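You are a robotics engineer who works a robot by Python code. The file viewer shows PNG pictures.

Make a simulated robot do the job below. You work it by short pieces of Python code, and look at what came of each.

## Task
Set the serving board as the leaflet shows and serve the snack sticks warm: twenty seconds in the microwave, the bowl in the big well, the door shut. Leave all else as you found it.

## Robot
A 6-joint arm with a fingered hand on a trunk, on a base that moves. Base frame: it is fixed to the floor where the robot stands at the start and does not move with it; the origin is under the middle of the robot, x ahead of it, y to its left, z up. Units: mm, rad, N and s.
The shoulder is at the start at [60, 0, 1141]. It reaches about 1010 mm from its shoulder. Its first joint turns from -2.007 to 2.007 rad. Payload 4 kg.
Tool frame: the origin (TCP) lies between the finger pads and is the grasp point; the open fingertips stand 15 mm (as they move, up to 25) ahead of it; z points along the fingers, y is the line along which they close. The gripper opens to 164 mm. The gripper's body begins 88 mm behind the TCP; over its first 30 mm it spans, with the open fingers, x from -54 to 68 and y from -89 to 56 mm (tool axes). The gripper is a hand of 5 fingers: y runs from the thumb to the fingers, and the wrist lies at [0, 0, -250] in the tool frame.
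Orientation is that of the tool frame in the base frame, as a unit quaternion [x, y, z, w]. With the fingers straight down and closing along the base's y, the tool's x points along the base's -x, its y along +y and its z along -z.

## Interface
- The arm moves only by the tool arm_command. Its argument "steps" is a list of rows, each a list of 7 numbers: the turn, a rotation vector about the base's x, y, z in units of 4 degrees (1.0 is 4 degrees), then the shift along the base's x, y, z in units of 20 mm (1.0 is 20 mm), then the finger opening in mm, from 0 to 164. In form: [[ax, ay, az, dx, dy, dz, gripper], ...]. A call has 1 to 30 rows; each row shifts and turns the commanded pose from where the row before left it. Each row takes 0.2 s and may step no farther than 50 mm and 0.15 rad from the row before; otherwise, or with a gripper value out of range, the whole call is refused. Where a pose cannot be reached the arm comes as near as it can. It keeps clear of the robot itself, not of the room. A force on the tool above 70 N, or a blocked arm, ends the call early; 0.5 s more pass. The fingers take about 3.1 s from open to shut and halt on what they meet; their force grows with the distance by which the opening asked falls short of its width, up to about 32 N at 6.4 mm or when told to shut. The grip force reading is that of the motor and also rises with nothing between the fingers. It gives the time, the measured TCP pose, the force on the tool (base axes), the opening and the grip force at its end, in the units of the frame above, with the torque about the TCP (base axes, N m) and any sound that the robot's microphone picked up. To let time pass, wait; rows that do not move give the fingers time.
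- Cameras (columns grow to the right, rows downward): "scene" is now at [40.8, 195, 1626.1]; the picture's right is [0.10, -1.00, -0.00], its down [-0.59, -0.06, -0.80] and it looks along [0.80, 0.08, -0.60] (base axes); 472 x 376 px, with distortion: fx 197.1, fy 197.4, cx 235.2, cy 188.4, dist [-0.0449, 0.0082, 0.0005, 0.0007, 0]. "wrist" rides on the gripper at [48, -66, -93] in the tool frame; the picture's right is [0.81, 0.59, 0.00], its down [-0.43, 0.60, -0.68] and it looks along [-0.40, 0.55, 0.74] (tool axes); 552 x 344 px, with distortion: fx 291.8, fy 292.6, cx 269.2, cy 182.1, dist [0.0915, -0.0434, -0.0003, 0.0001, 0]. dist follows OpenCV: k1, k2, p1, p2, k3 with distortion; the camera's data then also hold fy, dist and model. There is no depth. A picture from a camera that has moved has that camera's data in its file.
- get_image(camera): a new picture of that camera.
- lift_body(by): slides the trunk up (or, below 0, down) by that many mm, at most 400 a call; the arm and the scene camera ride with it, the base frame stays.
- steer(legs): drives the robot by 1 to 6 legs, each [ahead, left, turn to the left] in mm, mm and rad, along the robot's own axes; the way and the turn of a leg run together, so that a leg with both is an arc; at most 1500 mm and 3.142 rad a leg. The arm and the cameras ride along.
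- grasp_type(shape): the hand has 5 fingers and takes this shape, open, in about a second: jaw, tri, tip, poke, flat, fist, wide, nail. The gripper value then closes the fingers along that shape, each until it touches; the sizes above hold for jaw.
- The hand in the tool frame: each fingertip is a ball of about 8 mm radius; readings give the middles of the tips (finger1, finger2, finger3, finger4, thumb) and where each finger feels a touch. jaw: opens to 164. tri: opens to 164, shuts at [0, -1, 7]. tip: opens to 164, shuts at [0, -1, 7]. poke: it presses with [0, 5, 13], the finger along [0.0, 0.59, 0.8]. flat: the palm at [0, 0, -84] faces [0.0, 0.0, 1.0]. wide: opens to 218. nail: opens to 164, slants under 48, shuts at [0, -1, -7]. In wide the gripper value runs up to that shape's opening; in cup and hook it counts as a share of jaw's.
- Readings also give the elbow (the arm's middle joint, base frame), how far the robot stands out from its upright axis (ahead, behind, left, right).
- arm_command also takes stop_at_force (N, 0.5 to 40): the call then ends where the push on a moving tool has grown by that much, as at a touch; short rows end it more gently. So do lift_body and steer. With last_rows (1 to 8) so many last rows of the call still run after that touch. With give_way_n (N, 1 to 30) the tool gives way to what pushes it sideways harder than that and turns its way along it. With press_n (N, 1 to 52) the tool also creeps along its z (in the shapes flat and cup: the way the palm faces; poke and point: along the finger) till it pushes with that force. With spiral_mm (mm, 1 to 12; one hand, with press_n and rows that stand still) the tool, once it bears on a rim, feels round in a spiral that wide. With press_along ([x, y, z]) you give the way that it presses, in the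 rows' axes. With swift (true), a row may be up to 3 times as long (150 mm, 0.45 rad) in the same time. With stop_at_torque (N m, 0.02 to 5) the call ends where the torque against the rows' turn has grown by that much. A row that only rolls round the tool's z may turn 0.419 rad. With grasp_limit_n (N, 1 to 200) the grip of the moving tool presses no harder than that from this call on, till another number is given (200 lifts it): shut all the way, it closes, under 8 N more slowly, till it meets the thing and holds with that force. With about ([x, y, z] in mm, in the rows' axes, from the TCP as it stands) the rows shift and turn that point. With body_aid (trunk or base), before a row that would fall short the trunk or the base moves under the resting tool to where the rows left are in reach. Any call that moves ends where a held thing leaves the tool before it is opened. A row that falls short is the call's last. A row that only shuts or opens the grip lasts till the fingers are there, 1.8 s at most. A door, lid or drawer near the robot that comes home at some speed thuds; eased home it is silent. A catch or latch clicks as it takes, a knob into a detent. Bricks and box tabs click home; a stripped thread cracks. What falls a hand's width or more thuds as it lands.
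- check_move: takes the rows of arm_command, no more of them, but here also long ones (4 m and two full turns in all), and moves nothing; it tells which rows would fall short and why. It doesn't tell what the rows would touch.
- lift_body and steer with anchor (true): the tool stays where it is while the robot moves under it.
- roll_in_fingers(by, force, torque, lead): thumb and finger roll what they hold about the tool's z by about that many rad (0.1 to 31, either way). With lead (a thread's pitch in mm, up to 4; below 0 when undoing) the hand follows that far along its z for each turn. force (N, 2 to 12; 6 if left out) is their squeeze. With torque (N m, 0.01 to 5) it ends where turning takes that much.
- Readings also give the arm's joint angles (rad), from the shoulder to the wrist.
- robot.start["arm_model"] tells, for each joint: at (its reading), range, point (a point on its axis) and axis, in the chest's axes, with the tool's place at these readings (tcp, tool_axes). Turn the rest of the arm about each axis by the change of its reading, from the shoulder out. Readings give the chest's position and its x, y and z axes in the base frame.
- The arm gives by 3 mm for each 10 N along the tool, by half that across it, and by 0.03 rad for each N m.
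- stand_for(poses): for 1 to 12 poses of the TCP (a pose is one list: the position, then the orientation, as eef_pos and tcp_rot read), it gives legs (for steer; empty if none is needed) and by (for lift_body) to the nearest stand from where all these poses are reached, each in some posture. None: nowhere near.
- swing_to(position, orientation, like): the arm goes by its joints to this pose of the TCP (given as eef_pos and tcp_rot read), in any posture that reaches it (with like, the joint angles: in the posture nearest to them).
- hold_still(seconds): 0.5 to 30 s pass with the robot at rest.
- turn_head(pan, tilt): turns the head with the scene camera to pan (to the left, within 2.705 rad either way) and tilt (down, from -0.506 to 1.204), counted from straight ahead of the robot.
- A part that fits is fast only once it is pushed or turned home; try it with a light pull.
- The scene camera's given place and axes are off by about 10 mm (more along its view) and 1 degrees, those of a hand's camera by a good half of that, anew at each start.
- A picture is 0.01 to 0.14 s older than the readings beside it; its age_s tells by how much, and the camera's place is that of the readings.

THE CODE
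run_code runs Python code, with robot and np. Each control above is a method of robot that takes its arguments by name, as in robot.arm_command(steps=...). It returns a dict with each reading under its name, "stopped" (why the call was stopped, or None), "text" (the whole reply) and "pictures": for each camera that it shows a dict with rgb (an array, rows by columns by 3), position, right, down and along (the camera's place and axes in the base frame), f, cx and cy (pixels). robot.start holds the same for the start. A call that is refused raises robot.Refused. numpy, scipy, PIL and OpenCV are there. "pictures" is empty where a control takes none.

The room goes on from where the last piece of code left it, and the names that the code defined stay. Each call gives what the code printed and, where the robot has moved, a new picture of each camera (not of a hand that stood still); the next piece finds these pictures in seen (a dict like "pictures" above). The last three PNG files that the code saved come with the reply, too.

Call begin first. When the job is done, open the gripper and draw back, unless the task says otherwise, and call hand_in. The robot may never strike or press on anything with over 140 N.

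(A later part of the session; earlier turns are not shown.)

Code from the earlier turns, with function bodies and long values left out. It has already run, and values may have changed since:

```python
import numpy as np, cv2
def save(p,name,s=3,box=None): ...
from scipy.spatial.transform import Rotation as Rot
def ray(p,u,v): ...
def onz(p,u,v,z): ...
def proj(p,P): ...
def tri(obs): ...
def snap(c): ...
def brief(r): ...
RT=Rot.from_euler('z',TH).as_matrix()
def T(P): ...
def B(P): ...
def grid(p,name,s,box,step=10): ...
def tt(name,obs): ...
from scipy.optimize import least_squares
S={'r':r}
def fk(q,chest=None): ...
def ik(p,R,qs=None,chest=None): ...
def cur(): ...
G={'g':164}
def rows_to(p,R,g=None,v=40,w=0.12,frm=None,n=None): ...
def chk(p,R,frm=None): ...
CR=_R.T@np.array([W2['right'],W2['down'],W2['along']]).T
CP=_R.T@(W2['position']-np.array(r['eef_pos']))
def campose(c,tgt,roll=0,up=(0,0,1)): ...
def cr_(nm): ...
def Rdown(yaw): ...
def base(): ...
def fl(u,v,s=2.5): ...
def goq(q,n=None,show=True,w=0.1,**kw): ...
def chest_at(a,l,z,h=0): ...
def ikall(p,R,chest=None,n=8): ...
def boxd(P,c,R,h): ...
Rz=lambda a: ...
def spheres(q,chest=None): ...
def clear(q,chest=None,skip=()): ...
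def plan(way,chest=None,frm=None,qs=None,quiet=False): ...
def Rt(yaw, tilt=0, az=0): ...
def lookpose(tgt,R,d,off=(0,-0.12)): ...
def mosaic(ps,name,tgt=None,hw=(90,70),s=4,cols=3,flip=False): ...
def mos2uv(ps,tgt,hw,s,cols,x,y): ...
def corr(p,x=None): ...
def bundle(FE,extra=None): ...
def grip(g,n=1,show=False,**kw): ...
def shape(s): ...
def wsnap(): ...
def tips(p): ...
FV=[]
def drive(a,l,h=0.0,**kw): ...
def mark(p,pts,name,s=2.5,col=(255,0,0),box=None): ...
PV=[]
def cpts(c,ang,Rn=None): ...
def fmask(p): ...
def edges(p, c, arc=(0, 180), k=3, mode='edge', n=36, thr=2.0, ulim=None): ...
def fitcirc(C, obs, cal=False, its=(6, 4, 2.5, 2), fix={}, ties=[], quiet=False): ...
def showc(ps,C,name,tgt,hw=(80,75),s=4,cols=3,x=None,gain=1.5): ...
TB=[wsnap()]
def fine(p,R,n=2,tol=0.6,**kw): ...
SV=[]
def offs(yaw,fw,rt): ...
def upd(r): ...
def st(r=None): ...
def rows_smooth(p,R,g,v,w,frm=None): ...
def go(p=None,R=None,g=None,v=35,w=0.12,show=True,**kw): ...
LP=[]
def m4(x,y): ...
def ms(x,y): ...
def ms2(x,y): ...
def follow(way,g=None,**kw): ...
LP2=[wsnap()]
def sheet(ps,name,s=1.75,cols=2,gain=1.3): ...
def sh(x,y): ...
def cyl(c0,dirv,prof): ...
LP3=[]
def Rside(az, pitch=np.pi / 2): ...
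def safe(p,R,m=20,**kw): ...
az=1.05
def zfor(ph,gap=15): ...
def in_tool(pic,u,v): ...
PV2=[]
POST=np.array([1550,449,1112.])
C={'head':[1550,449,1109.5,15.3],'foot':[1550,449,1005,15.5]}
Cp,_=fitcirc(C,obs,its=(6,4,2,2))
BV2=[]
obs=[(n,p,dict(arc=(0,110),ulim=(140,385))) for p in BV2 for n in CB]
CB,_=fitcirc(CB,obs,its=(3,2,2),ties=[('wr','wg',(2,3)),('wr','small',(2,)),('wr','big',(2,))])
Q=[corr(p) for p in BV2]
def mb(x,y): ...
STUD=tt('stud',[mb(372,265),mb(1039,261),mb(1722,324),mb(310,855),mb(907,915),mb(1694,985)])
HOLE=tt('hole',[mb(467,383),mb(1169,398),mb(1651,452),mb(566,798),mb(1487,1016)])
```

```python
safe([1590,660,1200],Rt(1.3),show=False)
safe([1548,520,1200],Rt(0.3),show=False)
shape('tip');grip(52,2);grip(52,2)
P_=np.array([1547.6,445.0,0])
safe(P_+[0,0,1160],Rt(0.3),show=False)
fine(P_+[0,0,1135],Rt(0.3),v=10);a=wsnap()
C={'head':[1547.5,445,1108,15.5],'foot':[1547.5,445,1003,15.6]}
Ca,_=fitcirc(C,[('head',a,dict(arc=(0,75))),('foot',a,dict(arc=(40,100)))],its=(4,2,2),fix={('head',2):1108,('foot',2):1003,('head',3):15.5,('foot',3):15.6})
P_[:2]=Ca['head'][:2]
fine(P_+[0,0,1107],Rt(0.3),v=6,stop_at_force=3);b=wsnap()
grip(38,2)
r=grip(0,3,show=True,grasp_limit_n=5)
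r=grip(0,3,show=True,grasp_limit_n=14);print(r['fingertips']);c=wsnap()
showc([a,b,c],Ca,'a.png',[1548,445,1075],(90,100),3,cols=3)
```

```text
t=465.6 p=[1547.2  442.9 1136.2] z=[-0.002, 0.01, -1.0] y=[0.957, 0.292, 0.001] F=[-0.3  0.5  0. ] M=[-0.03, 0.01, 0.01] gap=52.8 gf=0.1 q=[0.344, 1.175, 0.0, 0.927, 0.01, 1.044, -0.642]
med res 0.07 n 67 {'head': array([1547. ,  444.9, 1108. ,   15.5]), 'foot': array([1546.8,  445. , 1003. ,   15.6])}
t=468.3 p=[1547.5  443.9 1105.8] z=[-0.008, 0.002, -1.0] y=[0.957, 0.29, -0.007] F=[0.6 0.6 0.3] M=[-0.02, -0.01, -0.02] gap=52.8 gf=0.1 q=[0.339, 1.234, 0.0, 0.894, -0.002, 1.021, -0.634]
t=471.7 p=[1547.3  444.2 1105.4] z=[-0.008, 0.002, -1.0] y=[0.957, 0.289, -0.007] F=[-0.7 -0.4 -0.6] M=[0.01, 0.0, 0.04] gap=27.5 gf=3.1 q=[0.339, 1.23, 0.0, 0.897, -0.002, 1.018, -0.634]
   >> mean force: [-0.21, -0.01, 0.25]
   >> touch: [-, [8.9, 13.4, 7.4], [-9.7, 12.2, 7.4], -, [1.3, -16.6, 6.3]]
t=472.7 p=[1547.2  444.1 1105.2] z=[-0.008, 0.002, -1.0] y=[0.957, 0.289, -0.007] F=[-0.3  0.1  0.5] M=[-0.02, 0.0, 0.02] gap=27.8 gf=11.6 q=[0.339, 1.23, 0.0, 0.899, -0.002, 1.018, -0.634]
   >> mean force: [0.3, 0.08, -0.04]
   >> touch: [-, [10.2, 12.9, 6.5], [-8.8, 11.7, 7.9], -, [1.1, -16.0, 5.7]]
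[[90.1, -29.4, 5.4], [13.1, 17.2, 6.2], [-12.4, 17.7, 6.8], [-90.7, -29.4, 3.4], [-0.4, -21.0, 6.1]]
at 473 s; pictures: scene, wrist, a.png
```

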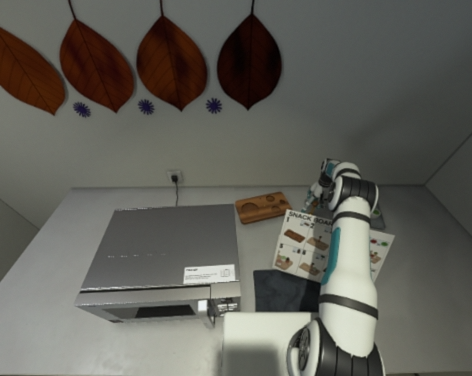

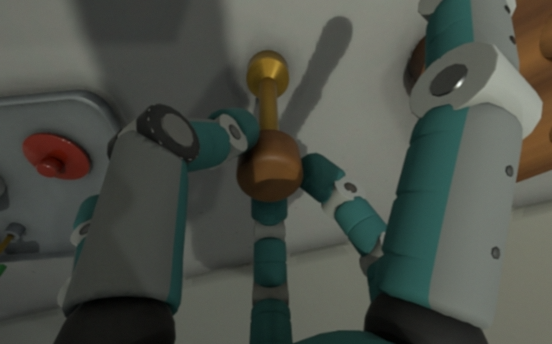

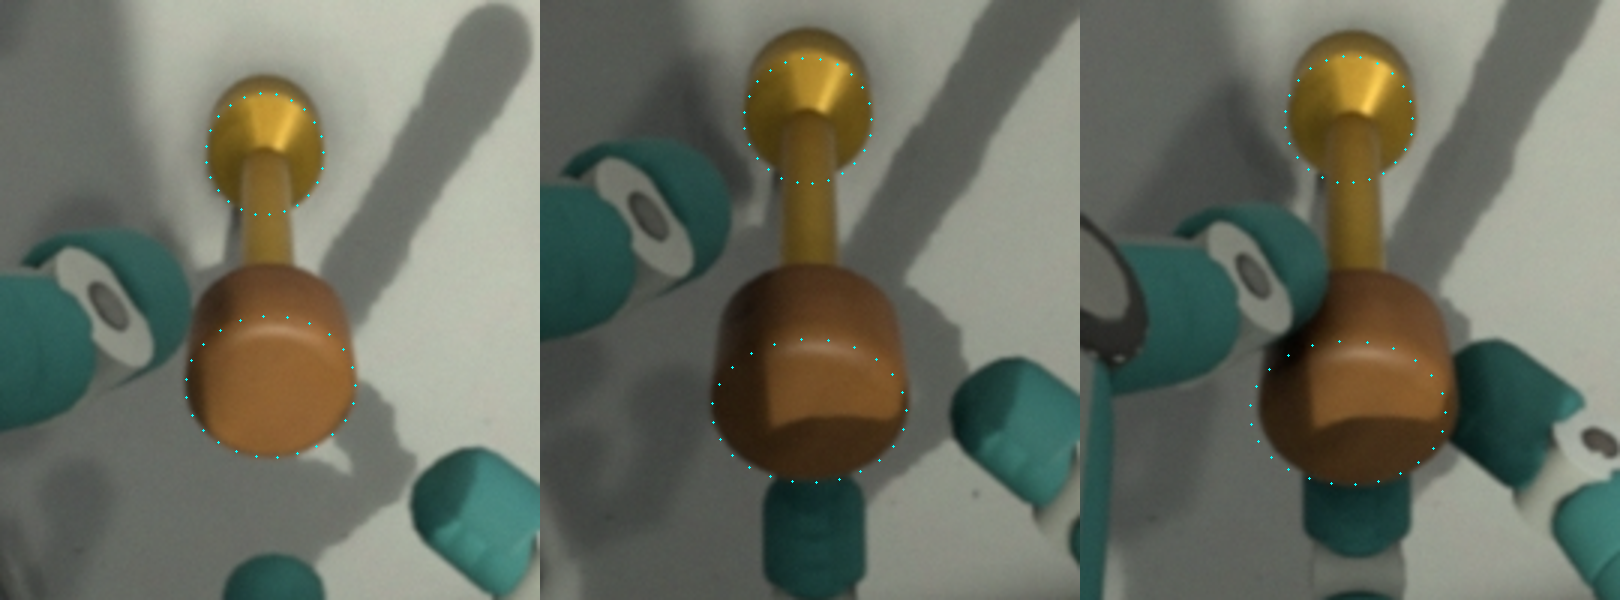

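```python
DB=115.2
p,R=cur();R=Rt(0.3)
safe([p[0],p[1],1150],R,v=6,show=False)
safe([1600,700,1152],R,v=10,show=False)
safe([1603.5,705.6,1182],R,v=6);upd(robot.hold_still(seconds=0.5))
def reg(pic,names=('wr','wg','big'),k=(3,2),arc=(0,120),ulim=(200,385),extra=(),C=None):
    # shift of this picture's camera (table frame, a,l) that fits the board's wells
    C=C or CB;pc=corr(pic);sft=np.zeros(2)
    for kk in k:
        q=dict(pc);q['position']=pc['position']+B([*sft,0])
        E=[(C[n],edges(q,C[n],arc=arc,k=kk,ulim=ulim)) for n in names]
        def f(s):
            q['position']=pc['position']+B([*s,0])
            res=[((proj(q,cpts(c,e[:,0]))-e[:,1:3])*e[:,3:5]).sum(1) for c,e in E if len(e)]
            res+=[(proj(q,B(X))[0]-uv)*3 for X,uv in extra]
            return np.concatenate(res+[s*0.1])
        s=least_squares(f,sft,loss='soft_l1',f_scale=0.4);sft=s.x
    q['position']=pc['position']+B([*sft,0]);print('reg',sft,len(s.fun),round(float(np.median(np.abs(s.fun))),2));return q,sft
def fit1(q,c,arc,ks=(4,2,2),mode='edge',ulim=None,free=(0,1),thr=2.0):
    c=np.array(c,float);free=list(free)
    for kk in ks:
        e=edges(q,c,arc=arc,k=kk,mode=mode,ulim=ulim,thr=thr)
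        def f(x):
            cc=c.copy();cc[free]=x
            return ((proj(q,cpts(cc,e[:,0]))-e[:,1:3])*e[:,3:5]).sum(1)
        s=least_squares(f,c[free],loss='soft_l1',f_scale=0.4);c[free]=s.x
    return c,round(float(np.median(np.abs(s.fun))),2),len(e)
def draw(q,circs,name,box,s=5,gain=1.4,pts=()):
    q=dict(q);q['rgb']=np.clip(q['rgb']*gain,0,255).astype(np.uint8)
    return mark(q,[T(x_) for c in circs for x_ in cpts(c,np.linspace(0,6.283,24,endpoint=False))]+list(pts),name,s,(0,255,255),box)
a=wsnap();p,R=cur();q=corr(a)
fb,*e_=fit1(q,[p[0],p[1],p[2]-DB,15.5],(110,180));ftp,*e2_=fit1(q,[p[0],p[1],p[2]-DB+14,15.5],(40,90));hh,*e3_=fit1(q,[p[0],p[1],p[2]+2.8,15.5],(0,60))
print(p,fb,e_,ftp,e2_,hh,e3_)
draw(q,[fb,ftp,hh,*CB.values(),[*STUD,3],[*HOLE,3]],'a.png',(170,0,400,210));
```

```text
t=484.4 p=[1603.6  705.  1179.6] z=[0.0, 0.0, -1.0] y=[0.954, 0.298, 0.0] F=[ 0.1 -0.4 -1.7] M=[-0.0, 0.01, -0.02] gap=27.5 gf=14.3 q=[-0.033, 1.155, 0.0, 0.841, 0.0, 1.143, -0.271]
   >> touch: [-, [9.5, 12.4, 7.4], [-8.2, 11.4, 6.4], -, [0.9, -16.2, 5.9]]
[1603.7  705.3 1179.4] [1603.2  706.  1064.2   15.5] [0.12, 29] [1603.4  706.4 1078.2   15.5] [0.58, 22] [1604.5  705.8 1182.2   15.5] [0.27, 25]
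at 485 s; pictures: scene, wrist, a.png
```

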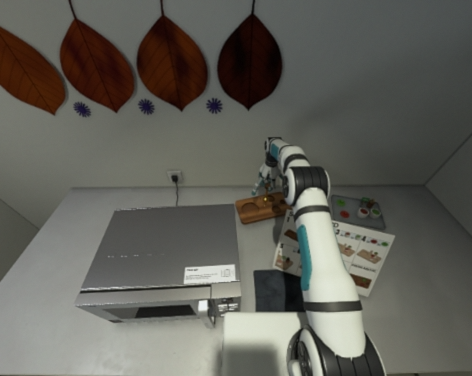

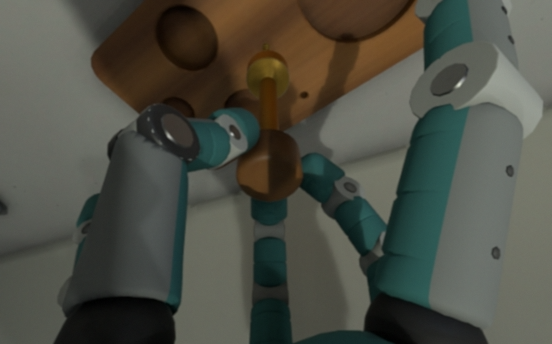

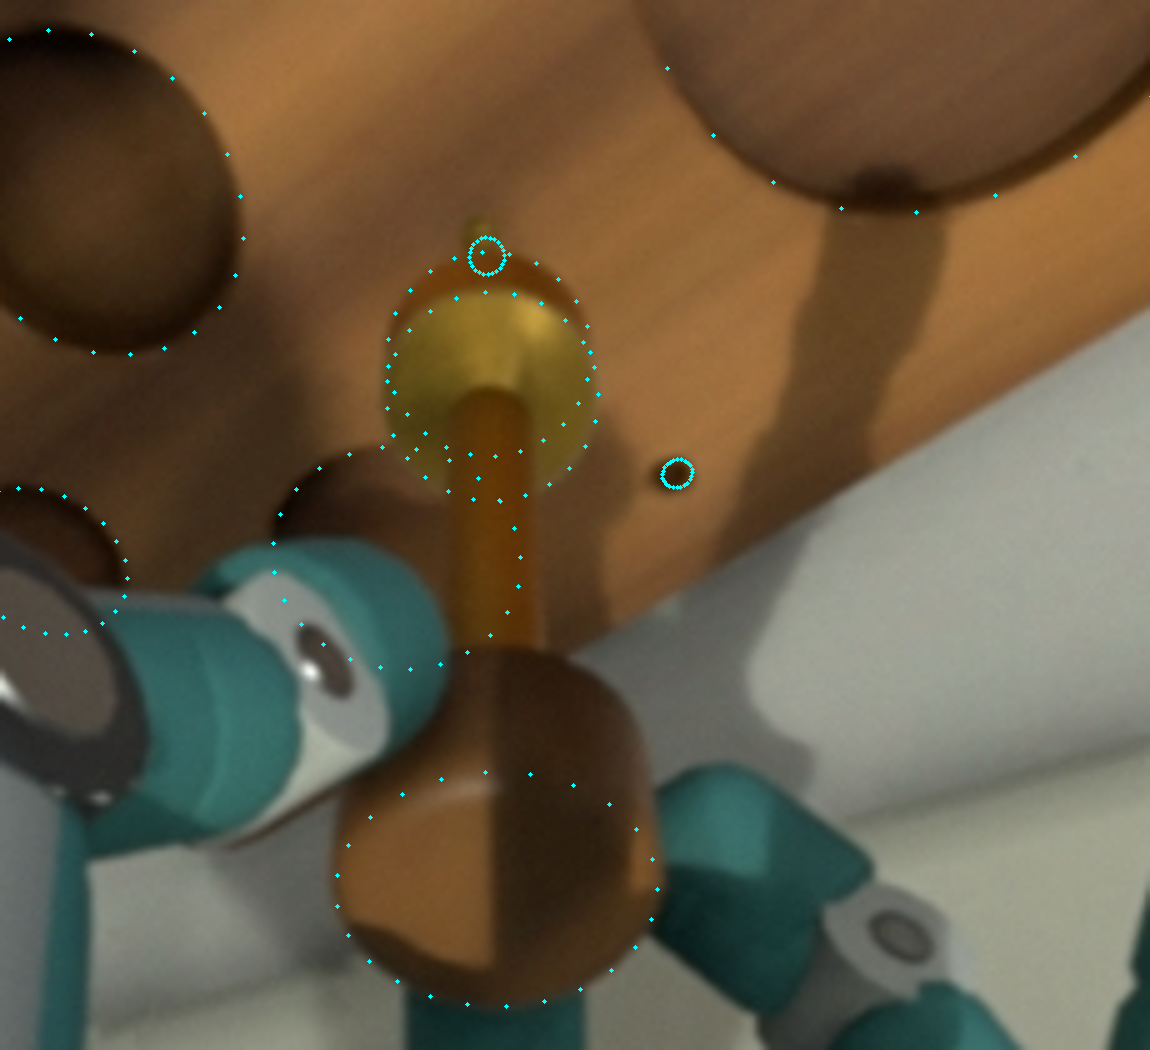

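```python
def rel(dp=(0,0,0),dr=(0,0,0),n=1,show=True,tail=0,**kw):
    row=list(map(float,np.r_[B(dr)/n/np.radians(4),B(dp)/n/20,G['g']]))
    r=upd(robot.arm_command(steps=[row]*n+[[0,0,0,0,0,0,G['g']]]*tail,**kw))
    if show: st()
    return r
def postcheck(name='a.png'):
    a=wsnap();p,R=cur()
    q,sft=reg(a,names=('wr','big'),ulim=(120,385),arc=(0,140))
    c=p+R[:,2]*DB+[*sft,0]
    fb,*e_=fit1(q,[*c,15.5],(110,180));hh,*e3_=fit1(q,[p[0]+sft[0],p[1]+sft[1],p[2]+2.8,15.5],(0,60))
    print('foot',fb,e_,'head',hh,e3_,'err',np.round(fb[:2]-STUD[:2],2).tolist())
    draw(q,[fb,hh,*CB.values(),[*HOLE,3]],name,(130,0,400,210),4);return fb[:2]-STUD[:2]
rel([0,0,-38],n=8,tail=2)
err=postcheck()
```

```text
t=487.0 p=[1603.2  704.5 1141.9] z=[0.0, 0.0, -1.0] y=[0.954, 0.298, 0.0] F=[ 0.1  0.  -1. ] M=[-0.03, 0.0, 0.01] gap=27.5 gf=13.9 q=[-0.033, 1.216, 0.0, 0.827, 0.0, 1.094, -0.271]
   >> mean force: [-0.37, 0.27, -1.16]
   >> touch: [-, [10.3, 12.1, 7.2], [-9.1, 12.5, 7.4], -, [1.2, -16.2, 6.2]]
reg [ 0.8 -0.8] 79 0.12
foot [1606.5  704.4 1026.7   15.5] [0.34, 29] head [1601.3  706.4 1144.7   15.5] [0.21, 25] err [2.93, -1.2]
at 487 s; pictures: scene, wrist, a.png
```

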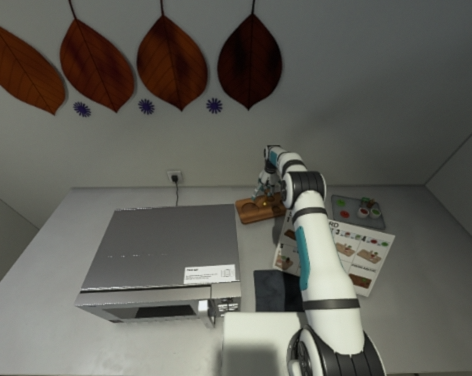

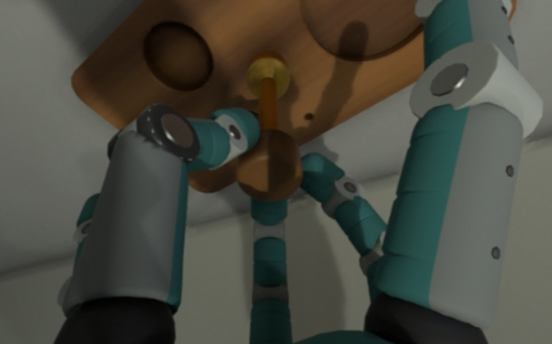

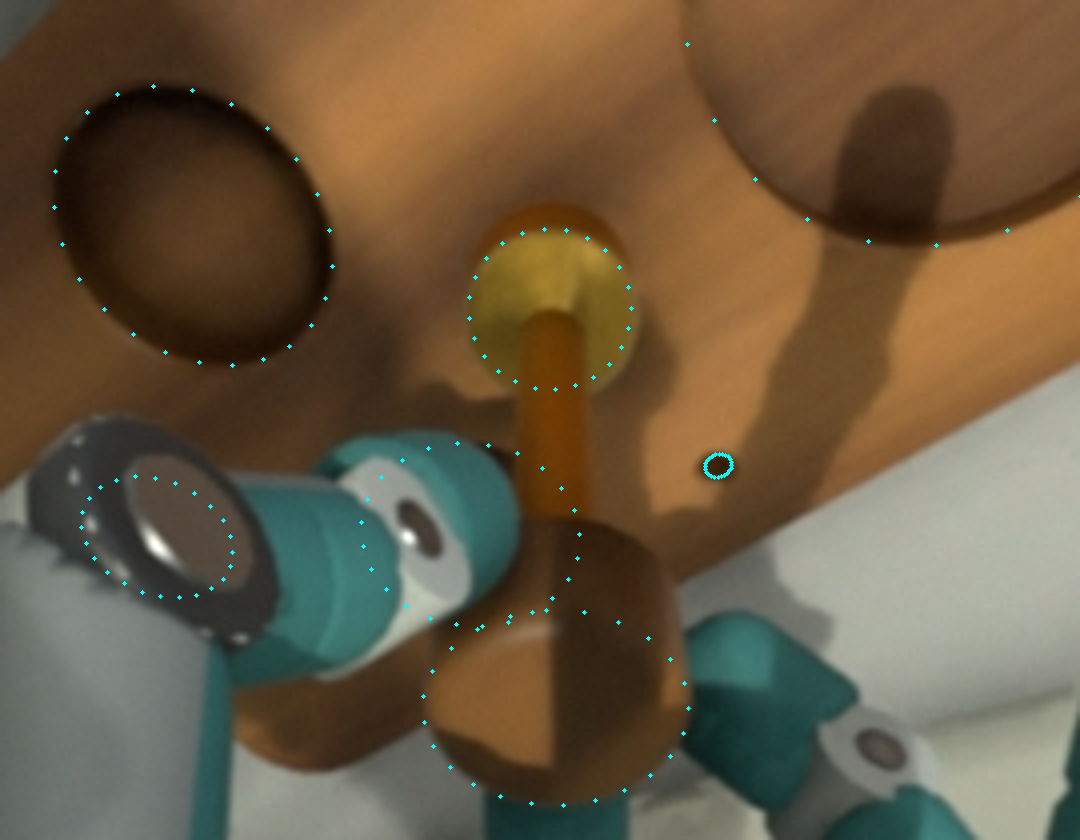

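```python
r=robot.get_image(camera='wrist');print(r['text'])
pic=r['pictures']['wrist'];p,R=cur()
print(T(pic['position'])-(p+R@CP),R.T@(T(pic['position'])-p), pic['age_s'])
for q in (a,b,c,PV2[1],BV2[2]):
    Rq=Rot.from_quat(q['r']['tcp_rot']).as_matrix();print(Rq.T@(q['position']-np.array(q['r']['eef_pos'])),np.round(Rot.from_matrix((Rq.T@np.array([q['right'],q['down'],q['along']]).T)@CR.T).as_rotvec(),4).tolist())
```

```text
taken
[-1.4  1.9 -0.9] [ 49.6 -66.1 -90.8] 0.097
[ 48.4 -66.  -93.8] [-0.001, -0.0032, 0.0008]
[ 49.2 -65.9 -92.8] [-0.0008, -0.0028, 0.0003]
[ 49.2 -64.9 -92.2] [-0.0014, -0.0045, -0.0001]
[ 48.3 -65.  -92.4] [-0.0026, -0.003, 0.0003]
[ 46.  -65.  -92.6] [0.0011, -0.0024, 0.0]
at 487 s; pictures: none, as the robot has not moved
```

```python
allp=PV+FV+TB+LP+LP2+LP3+PV2+BV2+SV
cps=[];crs=[]
for q in allp:
    Rq=Rot.from_quat(q['r']['tcp_rot']).as_matrix();cps.append(Rq.T@(q['position']-np.array(q['r']['eef_pos'])));crs.append(Rq.T@np.array([q['right'],q['down'],q['along']]).T)
CP=np.mean(cps,0);CR=Rot.from_matrix(crs).mean().as_matrix();print(CP,np.std(cps,0))
def wsnap():
    p=dict(snap('wrist'));r=S['r'];p['r']=r
    Rq=Rot.from_quat(r['tcp_rot']).as_matrix();Rc=np.array([p['right'],p['down'],p['along']]).T@CR.T
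    Rm=Rot.from_matrix([Rq,Rc]).mean().as_matrix();t2=p['position']-Rm@CP;t1=np.array(r['eef_pos'])
    t=(t1+t2)/2 if np.linalg.norm(t1-t2)<5 else t2
    p['position']=t+Rm@CP;p['right'],p['down'],p['along']=(Rm@CR).T;p['tp']=T(t);p['tR']=RT.T@Rm
    return p
def postcheck(name='a.png'):
    a=wsnap();p,R=a['tp'],a['tR']
    q,sft=reg(a,names=('wr','big'),ulim=(120,385),arc=(0,140))
    c=p+R[:,2]*(DB-14)+[*sft,0]
    fb,*e_=fit1(q,[*c,15.5],(40,180),ks=(2.5,2,2));hh,*e3_=fit1(q,[p[0]+sft[0],p[1]+sft[1],p[2]+2.8,15.5],(0,60))
    bot=fb[:3]+(fb[:3]-hh[:3])*14/104
    print('tcp',p+[*sft,0],'foot',fb,e_,'head',hh,e3_,'err',np.round(bot[:2]-STUD[:2],2).tolist())
    draw(q,[fb,hh,[*bot,15.5],*CB.values(),[*HOLE,3]],name,(130,0,400,210),4);return bot[:2]-STUD[:2]
upd(robot.hold_still(seconds=0.5));st()
err=postcheck()
```

```text
[ 48.1 -65.4 -92.4] [1.  1.3 0.9]
t=487.5 p=[1603.3  704.4 1142.1] z=[0.0, 0.0, -1.0] y=[0.954, 0.298, 0.0] F=[ 1.1  0.  -1.5] M=[0.04, 0.01, -0.01] gap=27.5 gf=14.0 q=[-0.033, 1.216, 0.0, 0.827, 0.0, 1.094, -0.271]
   >> mean force: [0.33, -0.24, -1.21]
   >> touch: [-, [9.7, 12.0, 7.0], [-9.1, 12.2, 6.9], -, [0.7, -15.8, 6.4]]
reg [0.2 0.2] 79 0.13
tcp [1602.9  705.3 1141.3] foot [1602.3  706.5 1040.1   15.5] [0.27, 57] head [1602.9  706.4 1144.1   15.5] [0.45, 25] err [-1.31, 0.87]
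at 488 s; pictures: scene, wrist, a.png
```

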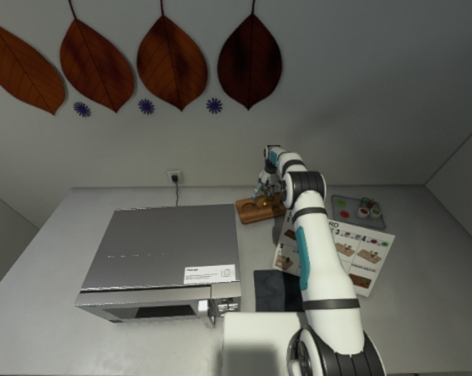

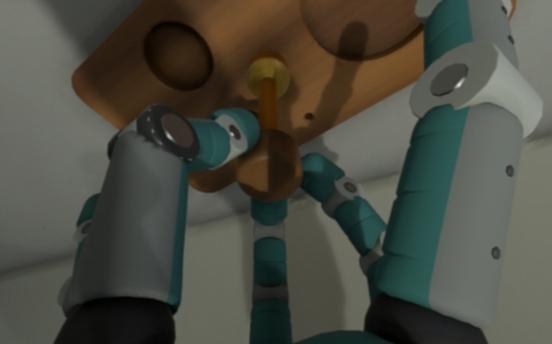

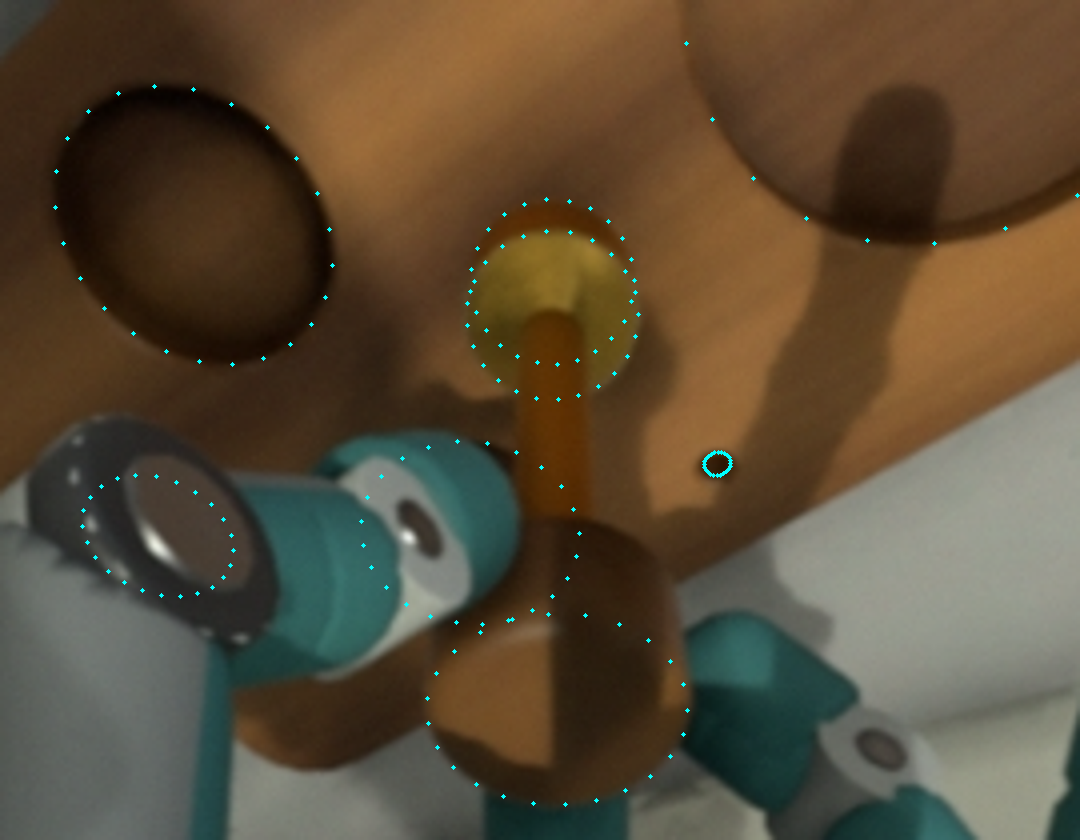

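```python
rel([1.0,-0.7,0],tail=2,show=False)
r=rel([0,0,-18],n=18,stop_at_force=2.5)
upd(robot.hold_still(seconds=0.7));st()
err=postcheck()
```

```text
!! 491.4 stopped in row 13: the force on the tool changed by as much as was asked; the commanded pose now lies on the row's line, as far along as the tool got
t=491.4 p=[1603.6  704.9 1132.6] z=[0.0, 0.0, -1.0] y=[0.954, 0.298, 0.0] F=[-0.9 -0.1  0.1] M=[-0.03, 0.03, 0.02] gap=27.5 gf=14.2 q=[-0.031, 1.243, 0.0, 0.803, 0.0, 1.094, -0.272]
   >> touch: [-, [9.6, 12.1, 6.7], [-9.3, 11.6, 7.1], -, [0.5, -16.3, 5.6]]
t=492.1 p=[1603.7  705.  1132.6] z=[0.0, 0.0, -1.0] y=[0.954, 0.298, 0.0] F=[-1.4  0.1 -0.1] M=[0.0, 0.02, 0.02] gap=27.7 gf=14.3 q=[-0.031, 1.244, 0.0, 0.803, 0.0, 1.094, -0.272]
   >> mean force: [-1.44, 0.42, 0.02]
   >> touch: [-, [10.4, 12.1, 7.0], [-9.1, 12.0, 7.0], -, [0.3, -16.0, 5.7]]
reg [-0.6 -0. ] 78 0.14
tcp [1603.8  704.2 1132. ] foot [1602.3  706.  1030.8   15.5] [0.39, 57] head [1603.6  705.3 1134.8   15.5] [0.33, 25] err [-1.38, 0.43]
at 492 s; pictures: scene, wrist, a.png
```

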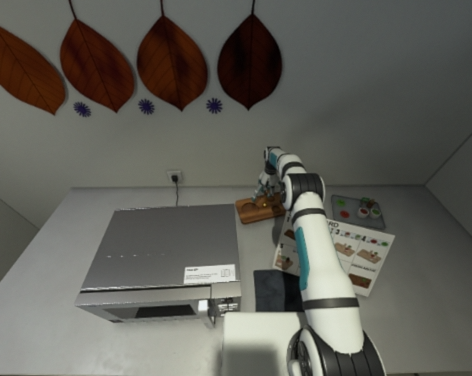

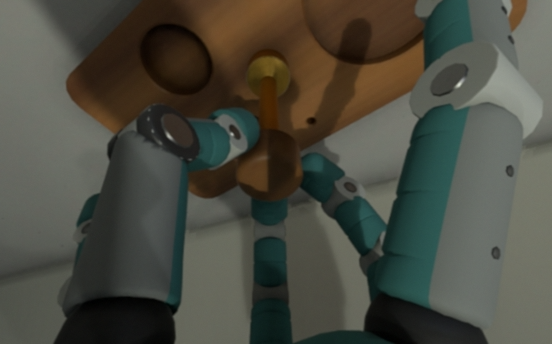

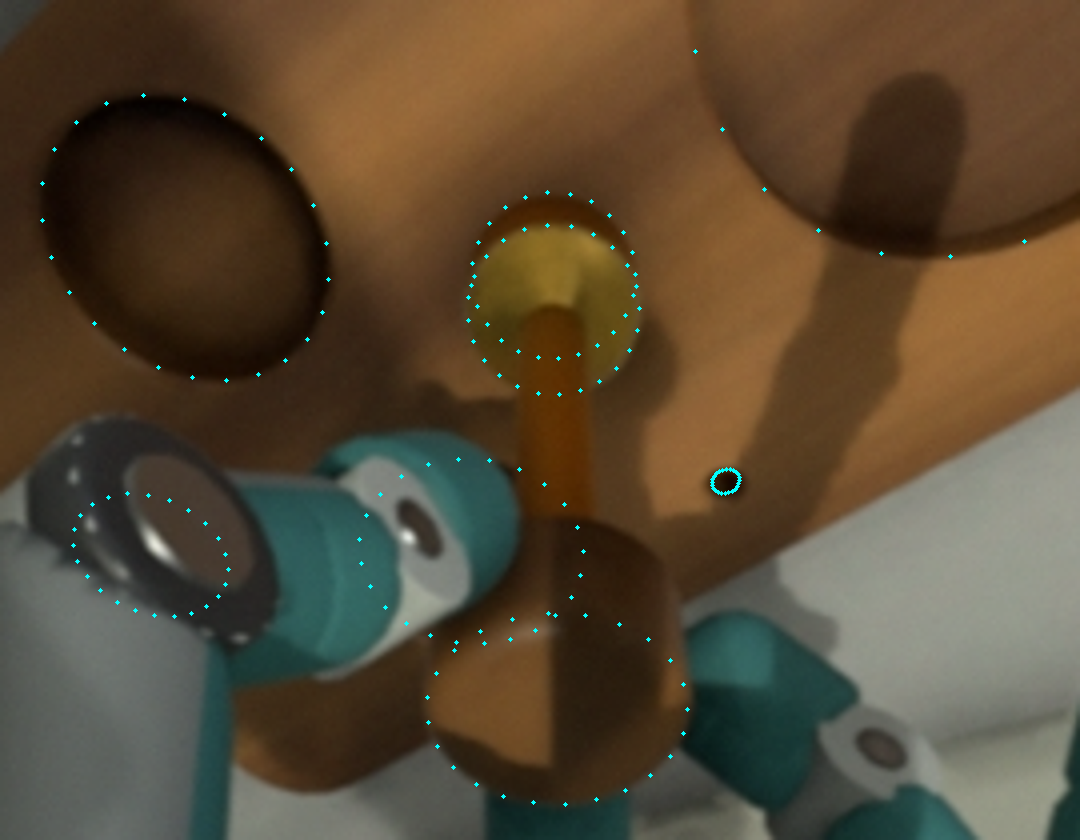

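```python
rel([-1.1,0.4,0],tail=4)
r=rel([0,0,-9],n=12,stop_at_force=5)
upd(robot.hold_still(seconds=0.7));st()
err=postcheck()
```

```text
t=493.6 p=[1603.4  705.3 1132.8] z=[0.0, 0.0, -1.0] y=[0.954, 0.3, 0.0] F=[ 0.6 -2.5 -1.6] M=[-0.02, 0.04, 0.04] gap=27.8 gf=13.5 q=[-0.031, 1.237, 0.0, 0.812, 0.0, 1.089, -0.272]
   >> mean force: [-0.37, -1.71, -1.54]
   >> touch: [-, [9.2, 11.8, 6.3], [-8.7, 11.9, 7.0], -, [1.8, -15.9, 5.8]]
   !! 494.9 stopped in row 4: the force on the tool changed by as much as was asked; the commanded pose now lies on the row's line, as far along as the tool got
t=494.9 p=[1602.8  704.9 1131.3] z=[-0.001, -0.002, -1.0] y=[0.954, 0.3, -0.001] F=[-0.7 -2.7  0.3] M=[-0.06, 0.03, 0.05] gap=27.7 gf=13.5 q=[-0.033, 1.237, 0.0, 0.812, -0.002, 1.089, -0.272]
   >> touch: [-, [9.4, 12.7, 5.9], [-8.8, 12.3, 7.0], -, [0.9, -15.8, 5.8]]
t=495.6 p=[1602.8  704.9 1131.4] z=[-0.001, -0.002, -1.0] y=[0.954, 0.3, -0.001] F=[ 1.1 -1.6 -1.2] M=[-0.06, 0.01, 0.05] gap=27.7 gf=13.6 q=[-0.033, 1.237, 0.0, 0.813, -0.002, 1.087, -0.271]
   >> mean force: [-0.51, -2.65, -0.03]
   >> touch: [-, [8.6, 13.1, 6.0], [-9.5, 11.5, 7.4], -, [1.4, -16.6, 5.5]]
reg [ 0.1 -0.1] 78 0.1
tcp [1603.7  704.5 1131.3] foot [1602.5  705.7 1030.1   15.5] [0.3, 57] head [1603.8  705.2 1134.1   15.5] [0.41, 25] err [-1.24, 0.19]
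at 496 s; pictures: scene, wrist, a.png
```

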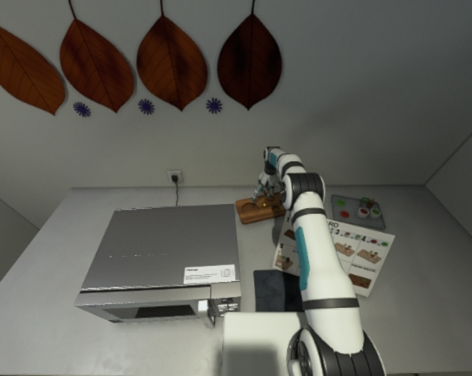

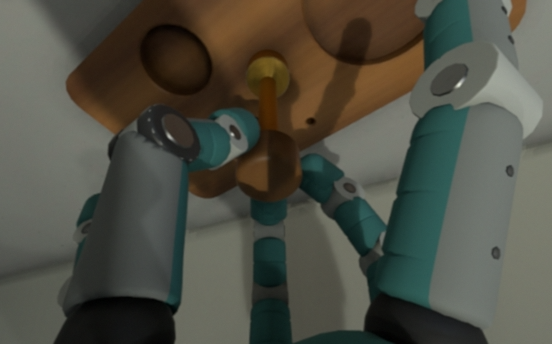

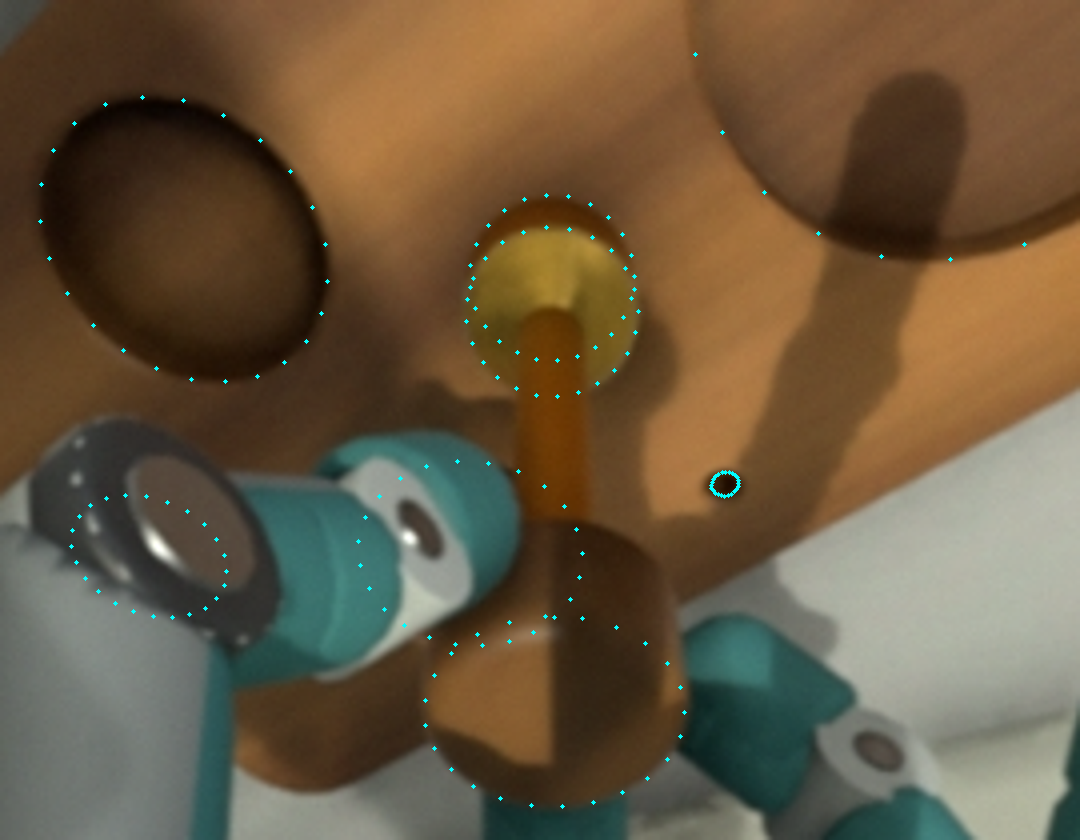

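```python
rel([0,-0.7,0],tail=4)
r=upd(robot.roll_in_fingers(by=3.2,force=6,torque=0.12,lead=1.0));st();print(r['text'])
def posth(name='a.png'):
    a=wsnap();p,R=a['tp'],a['tR']
    q,sft=reg(a,names=('wr','big'),ulim=(120,385),arc=(0,140))
    hh,*e3_=fit1(q,[1602.8,705.6,S.get('hz',1133),15.5],(0,60),ks=(5,3,2),free=(2,))
    fb,*e_=fit1(q,[1602.8,705.6,hh[2]-104,15.5],(40,180),ks=(2.5,2,2),free=(2,));S['hz']=hh[2]
    print('tcp',p+[*sft,0],'foot',fb,e_,'head',hh,e3_)
    draw(q,[fb,hh,*CB.values(),[*HOLE,3]],name,(130,0,400,230),4);return a
h1=posth()
```

```text
t=496.8 p=[1602.8  704.9 1131.4] z=[-0.001, -0.002, -1.0] y=[0.954, 0.3, -0.001] F=[ 1.3 -2.3 -0.1] M=[-0.05, 0.03, 0.02] gap=27.7 gf=13.5 q=[-0.033, 1.237, 0.0, 0.813, -0.002, 1.087, -0.271]
   >> mean force: [0.0, -3.17, -0.65]
   >> touch: [-, [9.2, 12.5, 5.2], [-9.2, 11.6, 7.3], -, [1.6, -15.5, 6.0]]
   !! 514.5 fingers rolled: 3.194
   !! 514.5 strokes: 3
t=514.5 p=[1602.7  704.5 1131. ] z=[0.006, -0.001, -1.0] y=[0.965, 0.262, 0.006] F=[ 0.2  1.3 -0.9] M=[0.04, -0.02, 0.0] gap=38.6 gf=0.0 q=[-0.033, 1.232, 0.0, 0.826, -0.002, 1.075, -0.23]
   >> mean force: [0.13, -0.04, 0.38]
clock: 514.5
eef_pos: [1738.5, 206.4, 1131.0]
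tcp_rot: [0.718, 0.696, 0.001, 0.003]
wrist_force: [0.6, 1.2, -0.9]
mean force: [0.13, -0.04, 0.38]
ft_torque: [0.03, -0.03, 0.0]
finger_gap: 38.6
grip_force: 0.0
shape: tip
fingertips: [[113.3, -37.3, -11.0], [16.0, 22.3, 6.9], [-15.9, 21.4, 7.2], [-111.5, -36.4, -11.0], [-0.3, -27.3, 6.9]]
joint angles: [-0.033, 1.232, 0.0, 0.826, -0.002, 1.075, -0.23]
elbow: [1372.3, 302.5, 1539.7]
trunk travel left (down, up): [-986.0, 4.0]
robot x, y, heading: [980.1, 408.2, -0.3]
stands out: [854.0, 343.0, 317.0, 308.0]
chest position: [984.0, 413.4, 1456.8]
chest axes: [[0.9565, -0.2917, -0.0025], [0.2917, 0.9565, -0.001], [0.0027, 0.0002, 1.0]]
head pan, tilt: [0.0, 0.799]
fingers rolled: 3.194
strokes: 3
reg [0.4 0.8] 79 0.17
tcp [1603.   705.7 1131.7] foot [1602.8  705.6 1028.7   15.5] [0.48, 57] head [1602.8  705.6 1135.3   15.5] [0.4, 25]
at 515 s; pictures: scene, wrist, a.png
```

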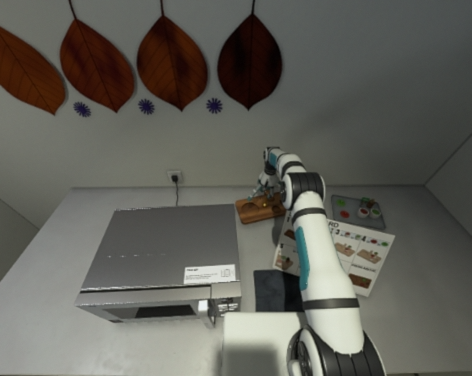

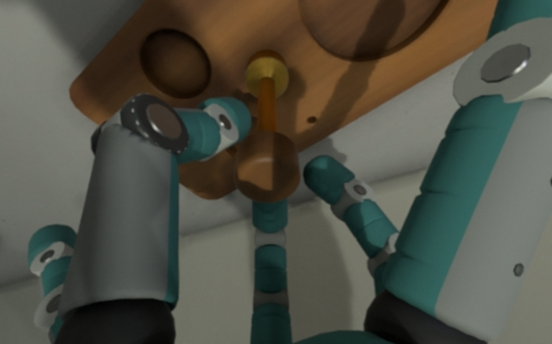

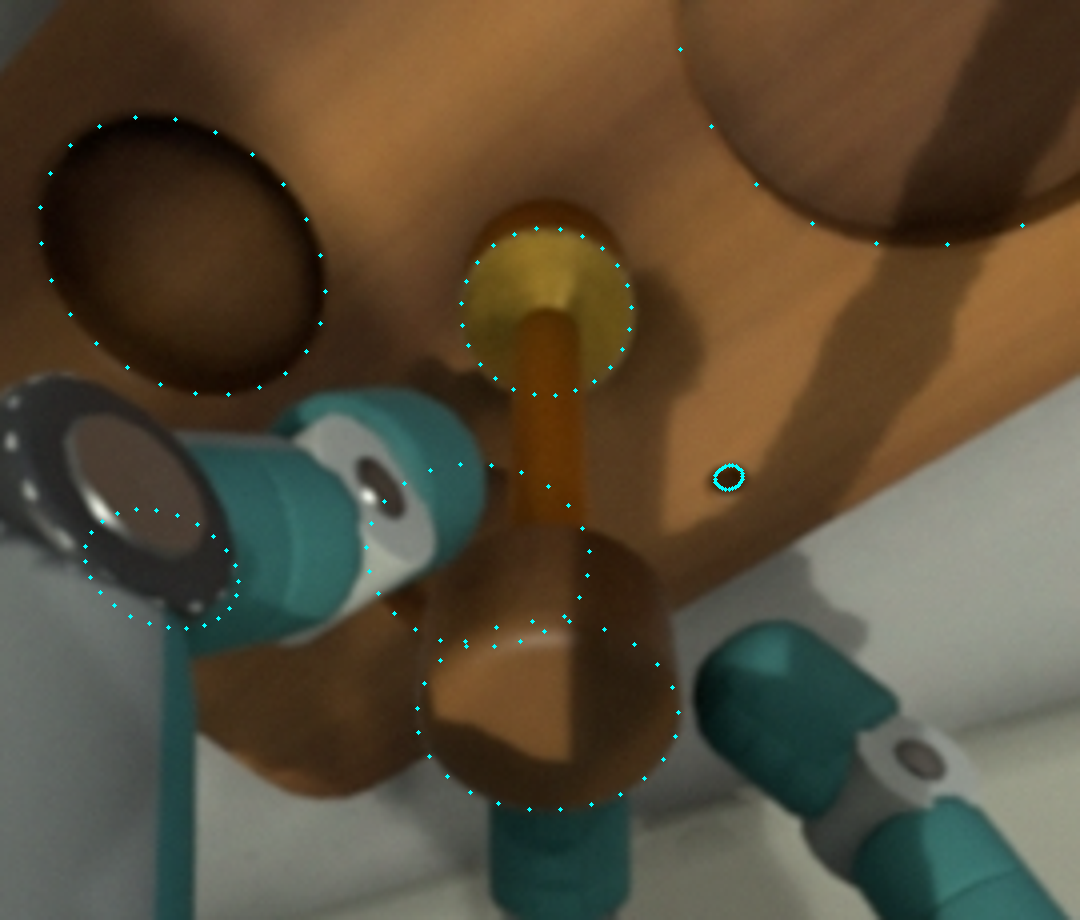

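```python
r=upd(robot.roll_in_fingers(by=12.6,force=6,torque=0.12,lead=1.0));st()
h2=posth()
```

```text
!! 564.6 fingers rolled: 12.601
   !! 564.6 strokes: 6
t=564.6 p=[1602.7  705.1 1129.5] z=[0.01, -0.006, -1.0] y=[0.974, 0.225, 0.009] F=[0.3 0.2 0.6] M=[0.01, 0.02, 0.03] gap=37.3 gf=0.0 q=[-0.033, 1.23, 0.0, 0.834, -0.007, 1.063, -0.19]
   >> mean force: [0.14, -0.37, 0.13]
reg [ 0.3 -0.1] 77 0.2
tcp [1603.   704.9 1129.5] foot [1602.8  705.6 1026.7   15.5] [0.56, 57] head [1602.8  705.6 1133.4   15.5] [0.3, 25]
at 565 s; pictures: scene, wrist, a.png
```

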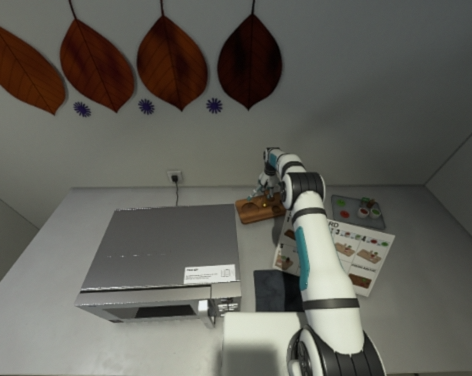

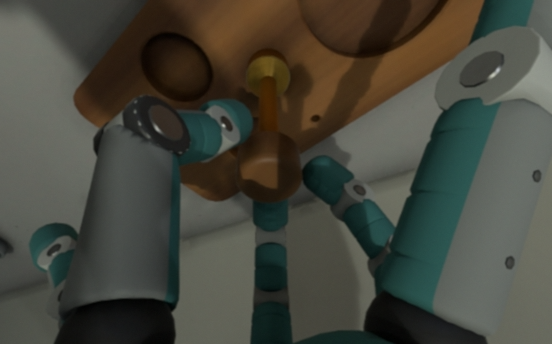

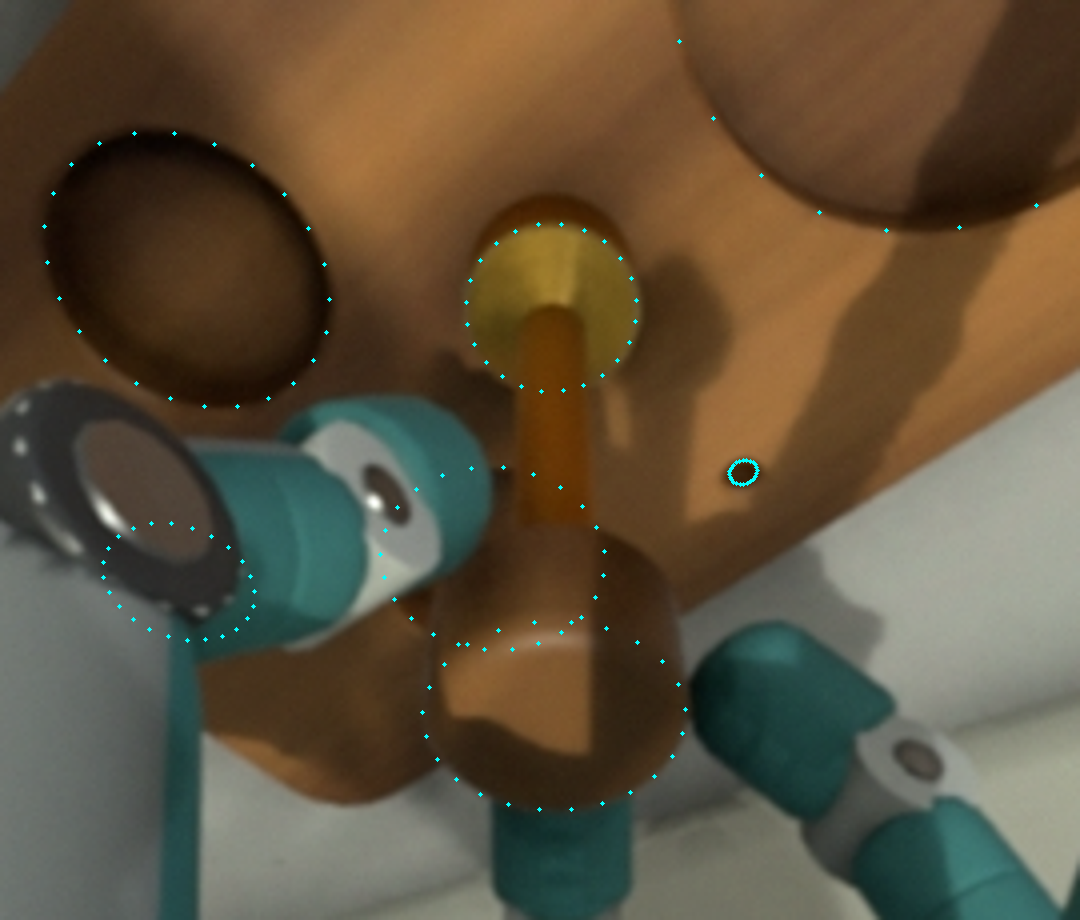

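```python
r=upd(robot.roll_in_fingers(by=31,force=6,torque=0.12,lead=1.0));st()
S['hz']=1129;h3=posth()
```

```text
!! 591.5 fingers rolled: 3.526
   !! 591.5 strokes: 4
   !! 591.5 stopped: the twist at the wrist rose to the torque asked for
t=591.5 p=[1601.9  705.1 1128.1] z=[-0.001, -0.002, -1.0] y=[0.743, 0.669, -0.002] F=[ 0.9 -0.1 -0.2] M=[-0.01, 0.01, -0.02] gap=39.4 gf=0.0 q=[-0.033, 1.243, 0.0, 0.813, -0.002, 1.082, -0.698]
   >> mean force: [0.05, 0.61, 0.05]
reg [0.6 0.2] 66 0.14
tcp [1603.2  705.4 1127.9] foot [1602.8  705.6 1026.3   15.5] [0.41, 57] head [1602.8  705.6 1132.8   15.5] [0.38, 25]
at 591 s; pictures: scene, wrist, a.png
```

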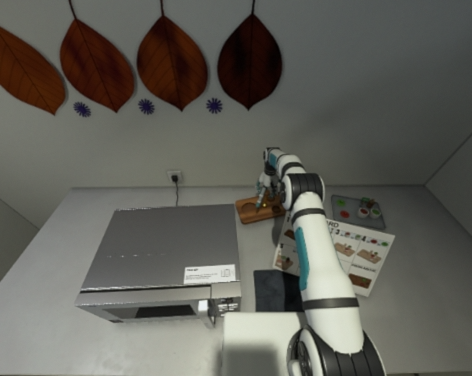

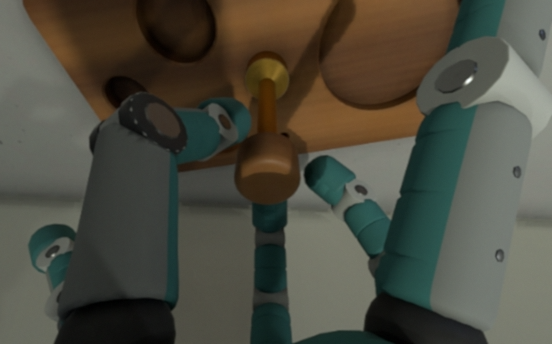

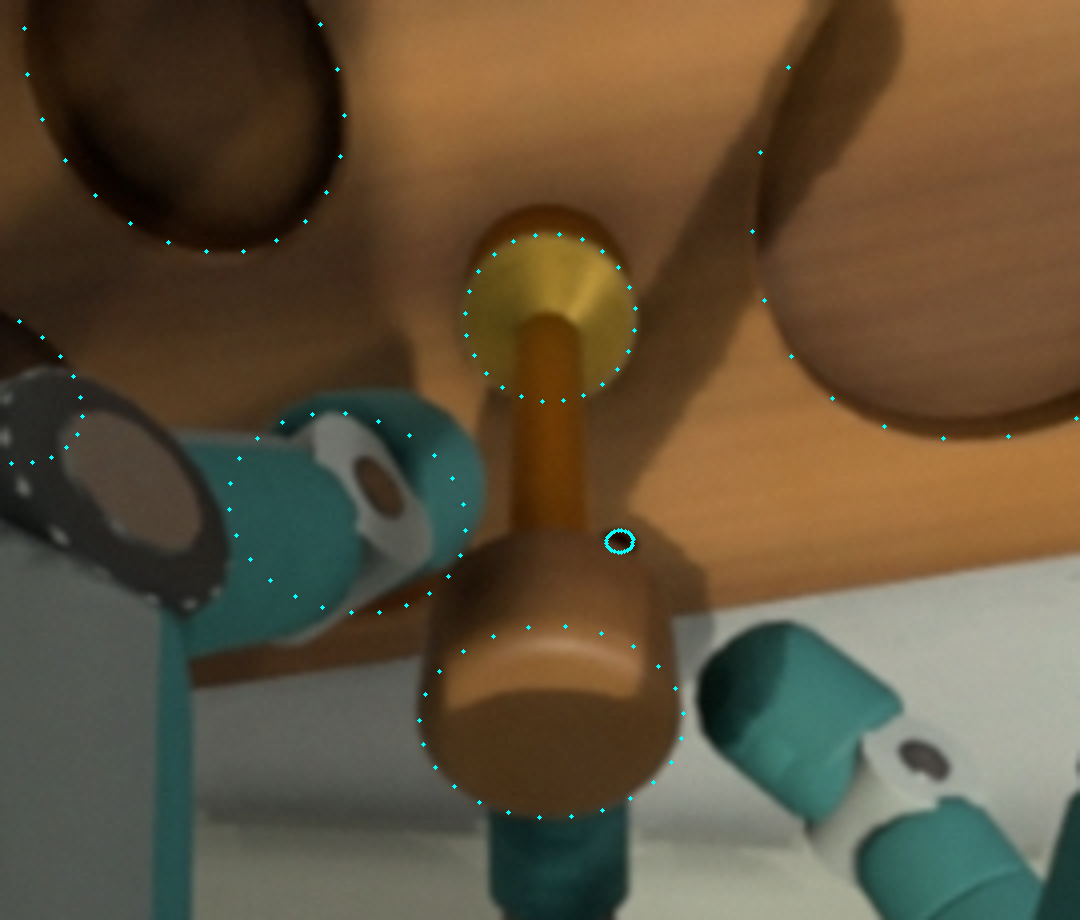

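```python
grip(60,2);p,R=cur();go(p+[0,0,45],R,v=8,show=False)
shape('jaw')
PV3=[]
for yaw in (1.5,0.3,-1.0):
    safe([1603,705.6,1198],Rt(yaw),show=False);PV3.append(wsnap())
obs=[(n,p,o) for p in PV3 for n,o in(('head',dict(arc=(0,75))),('foot',dict(arc=(40,100))))]
Cp,_=fitcirc({'head':[1603,705.6,1132,15.5],'foot':[1603,705.6,1026,15.6]},obs,its=(4,2,2))
obs=[(n,p,o) for p in PV2[1:] for n,o in(('head',dict(arc=(0,75))),('foot',dict(arc=(40,100))))]
Cq,_=fitcirc({'head':[1547,445,1108,15.5],'foot':[1547,445,1003,15.6]},obs,its=(4,2,2))
showc(PV3,Cp,'a.png',[1603,705,1080],(70,70),4,cols=3)
for yaw in (0.3,0.9,1.9,-1.3): print(yaw);plan([([1540,740,1198],Rt(yaw)),([1540,740,1028],Rt(yaw))])
```

```text
med res 0.27 n 174 {'head': array([1603.5,  705.8, 1132.9,   15.5]), 'foot': array([1603.7,  705.2, 1027.7,   15.4])}
med res 0.54 n 177 {'head': array([1547.3,  445.3, 1107.7,   15.5]), 'foot': array([1548.1,  444.6, 1002.7,   15.7])}
0.3
plan err 0.0 [-0.09, 1.25, 0.0, 1.1, 0.0, 0.8, -0.21] {'mw': (80, 'f0'), 'leaf': (91, 'f4'), 'wall': (102, 'f1'), 'table': (23, 'f4')}
0.9
plan err 0.0 [-0.09, 1.25, 0.0, 1.1, 0.0, 0.8, -0.81] {'mw': (89, 'f0'), 'leaf': (76, 'cam'), 'wall': (98, 'f1'), 'table': (23, 'f4')}
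1.9
plan err 0.0 [-0.09, 1.25, 0.0, 1.1, 0.0, 0.8, -1.81] {'mw': (83, 'f1'), 'leaf': (84, 'f0'), 'wall': (96, 'f1'), 'table': (23, 'f4')}
-1.3
plan err 0.0 [-0.09, 1.25, 0.0, 1.1, 0.0, 0.8, 1.39] {'mw': (98, 'f4'), 'leaf': (94, 'fore'), 'wall': (133, 'f1'), 'table': (23, 'f4')}
at 604 s; pictures: scene, wrist, a.png
```

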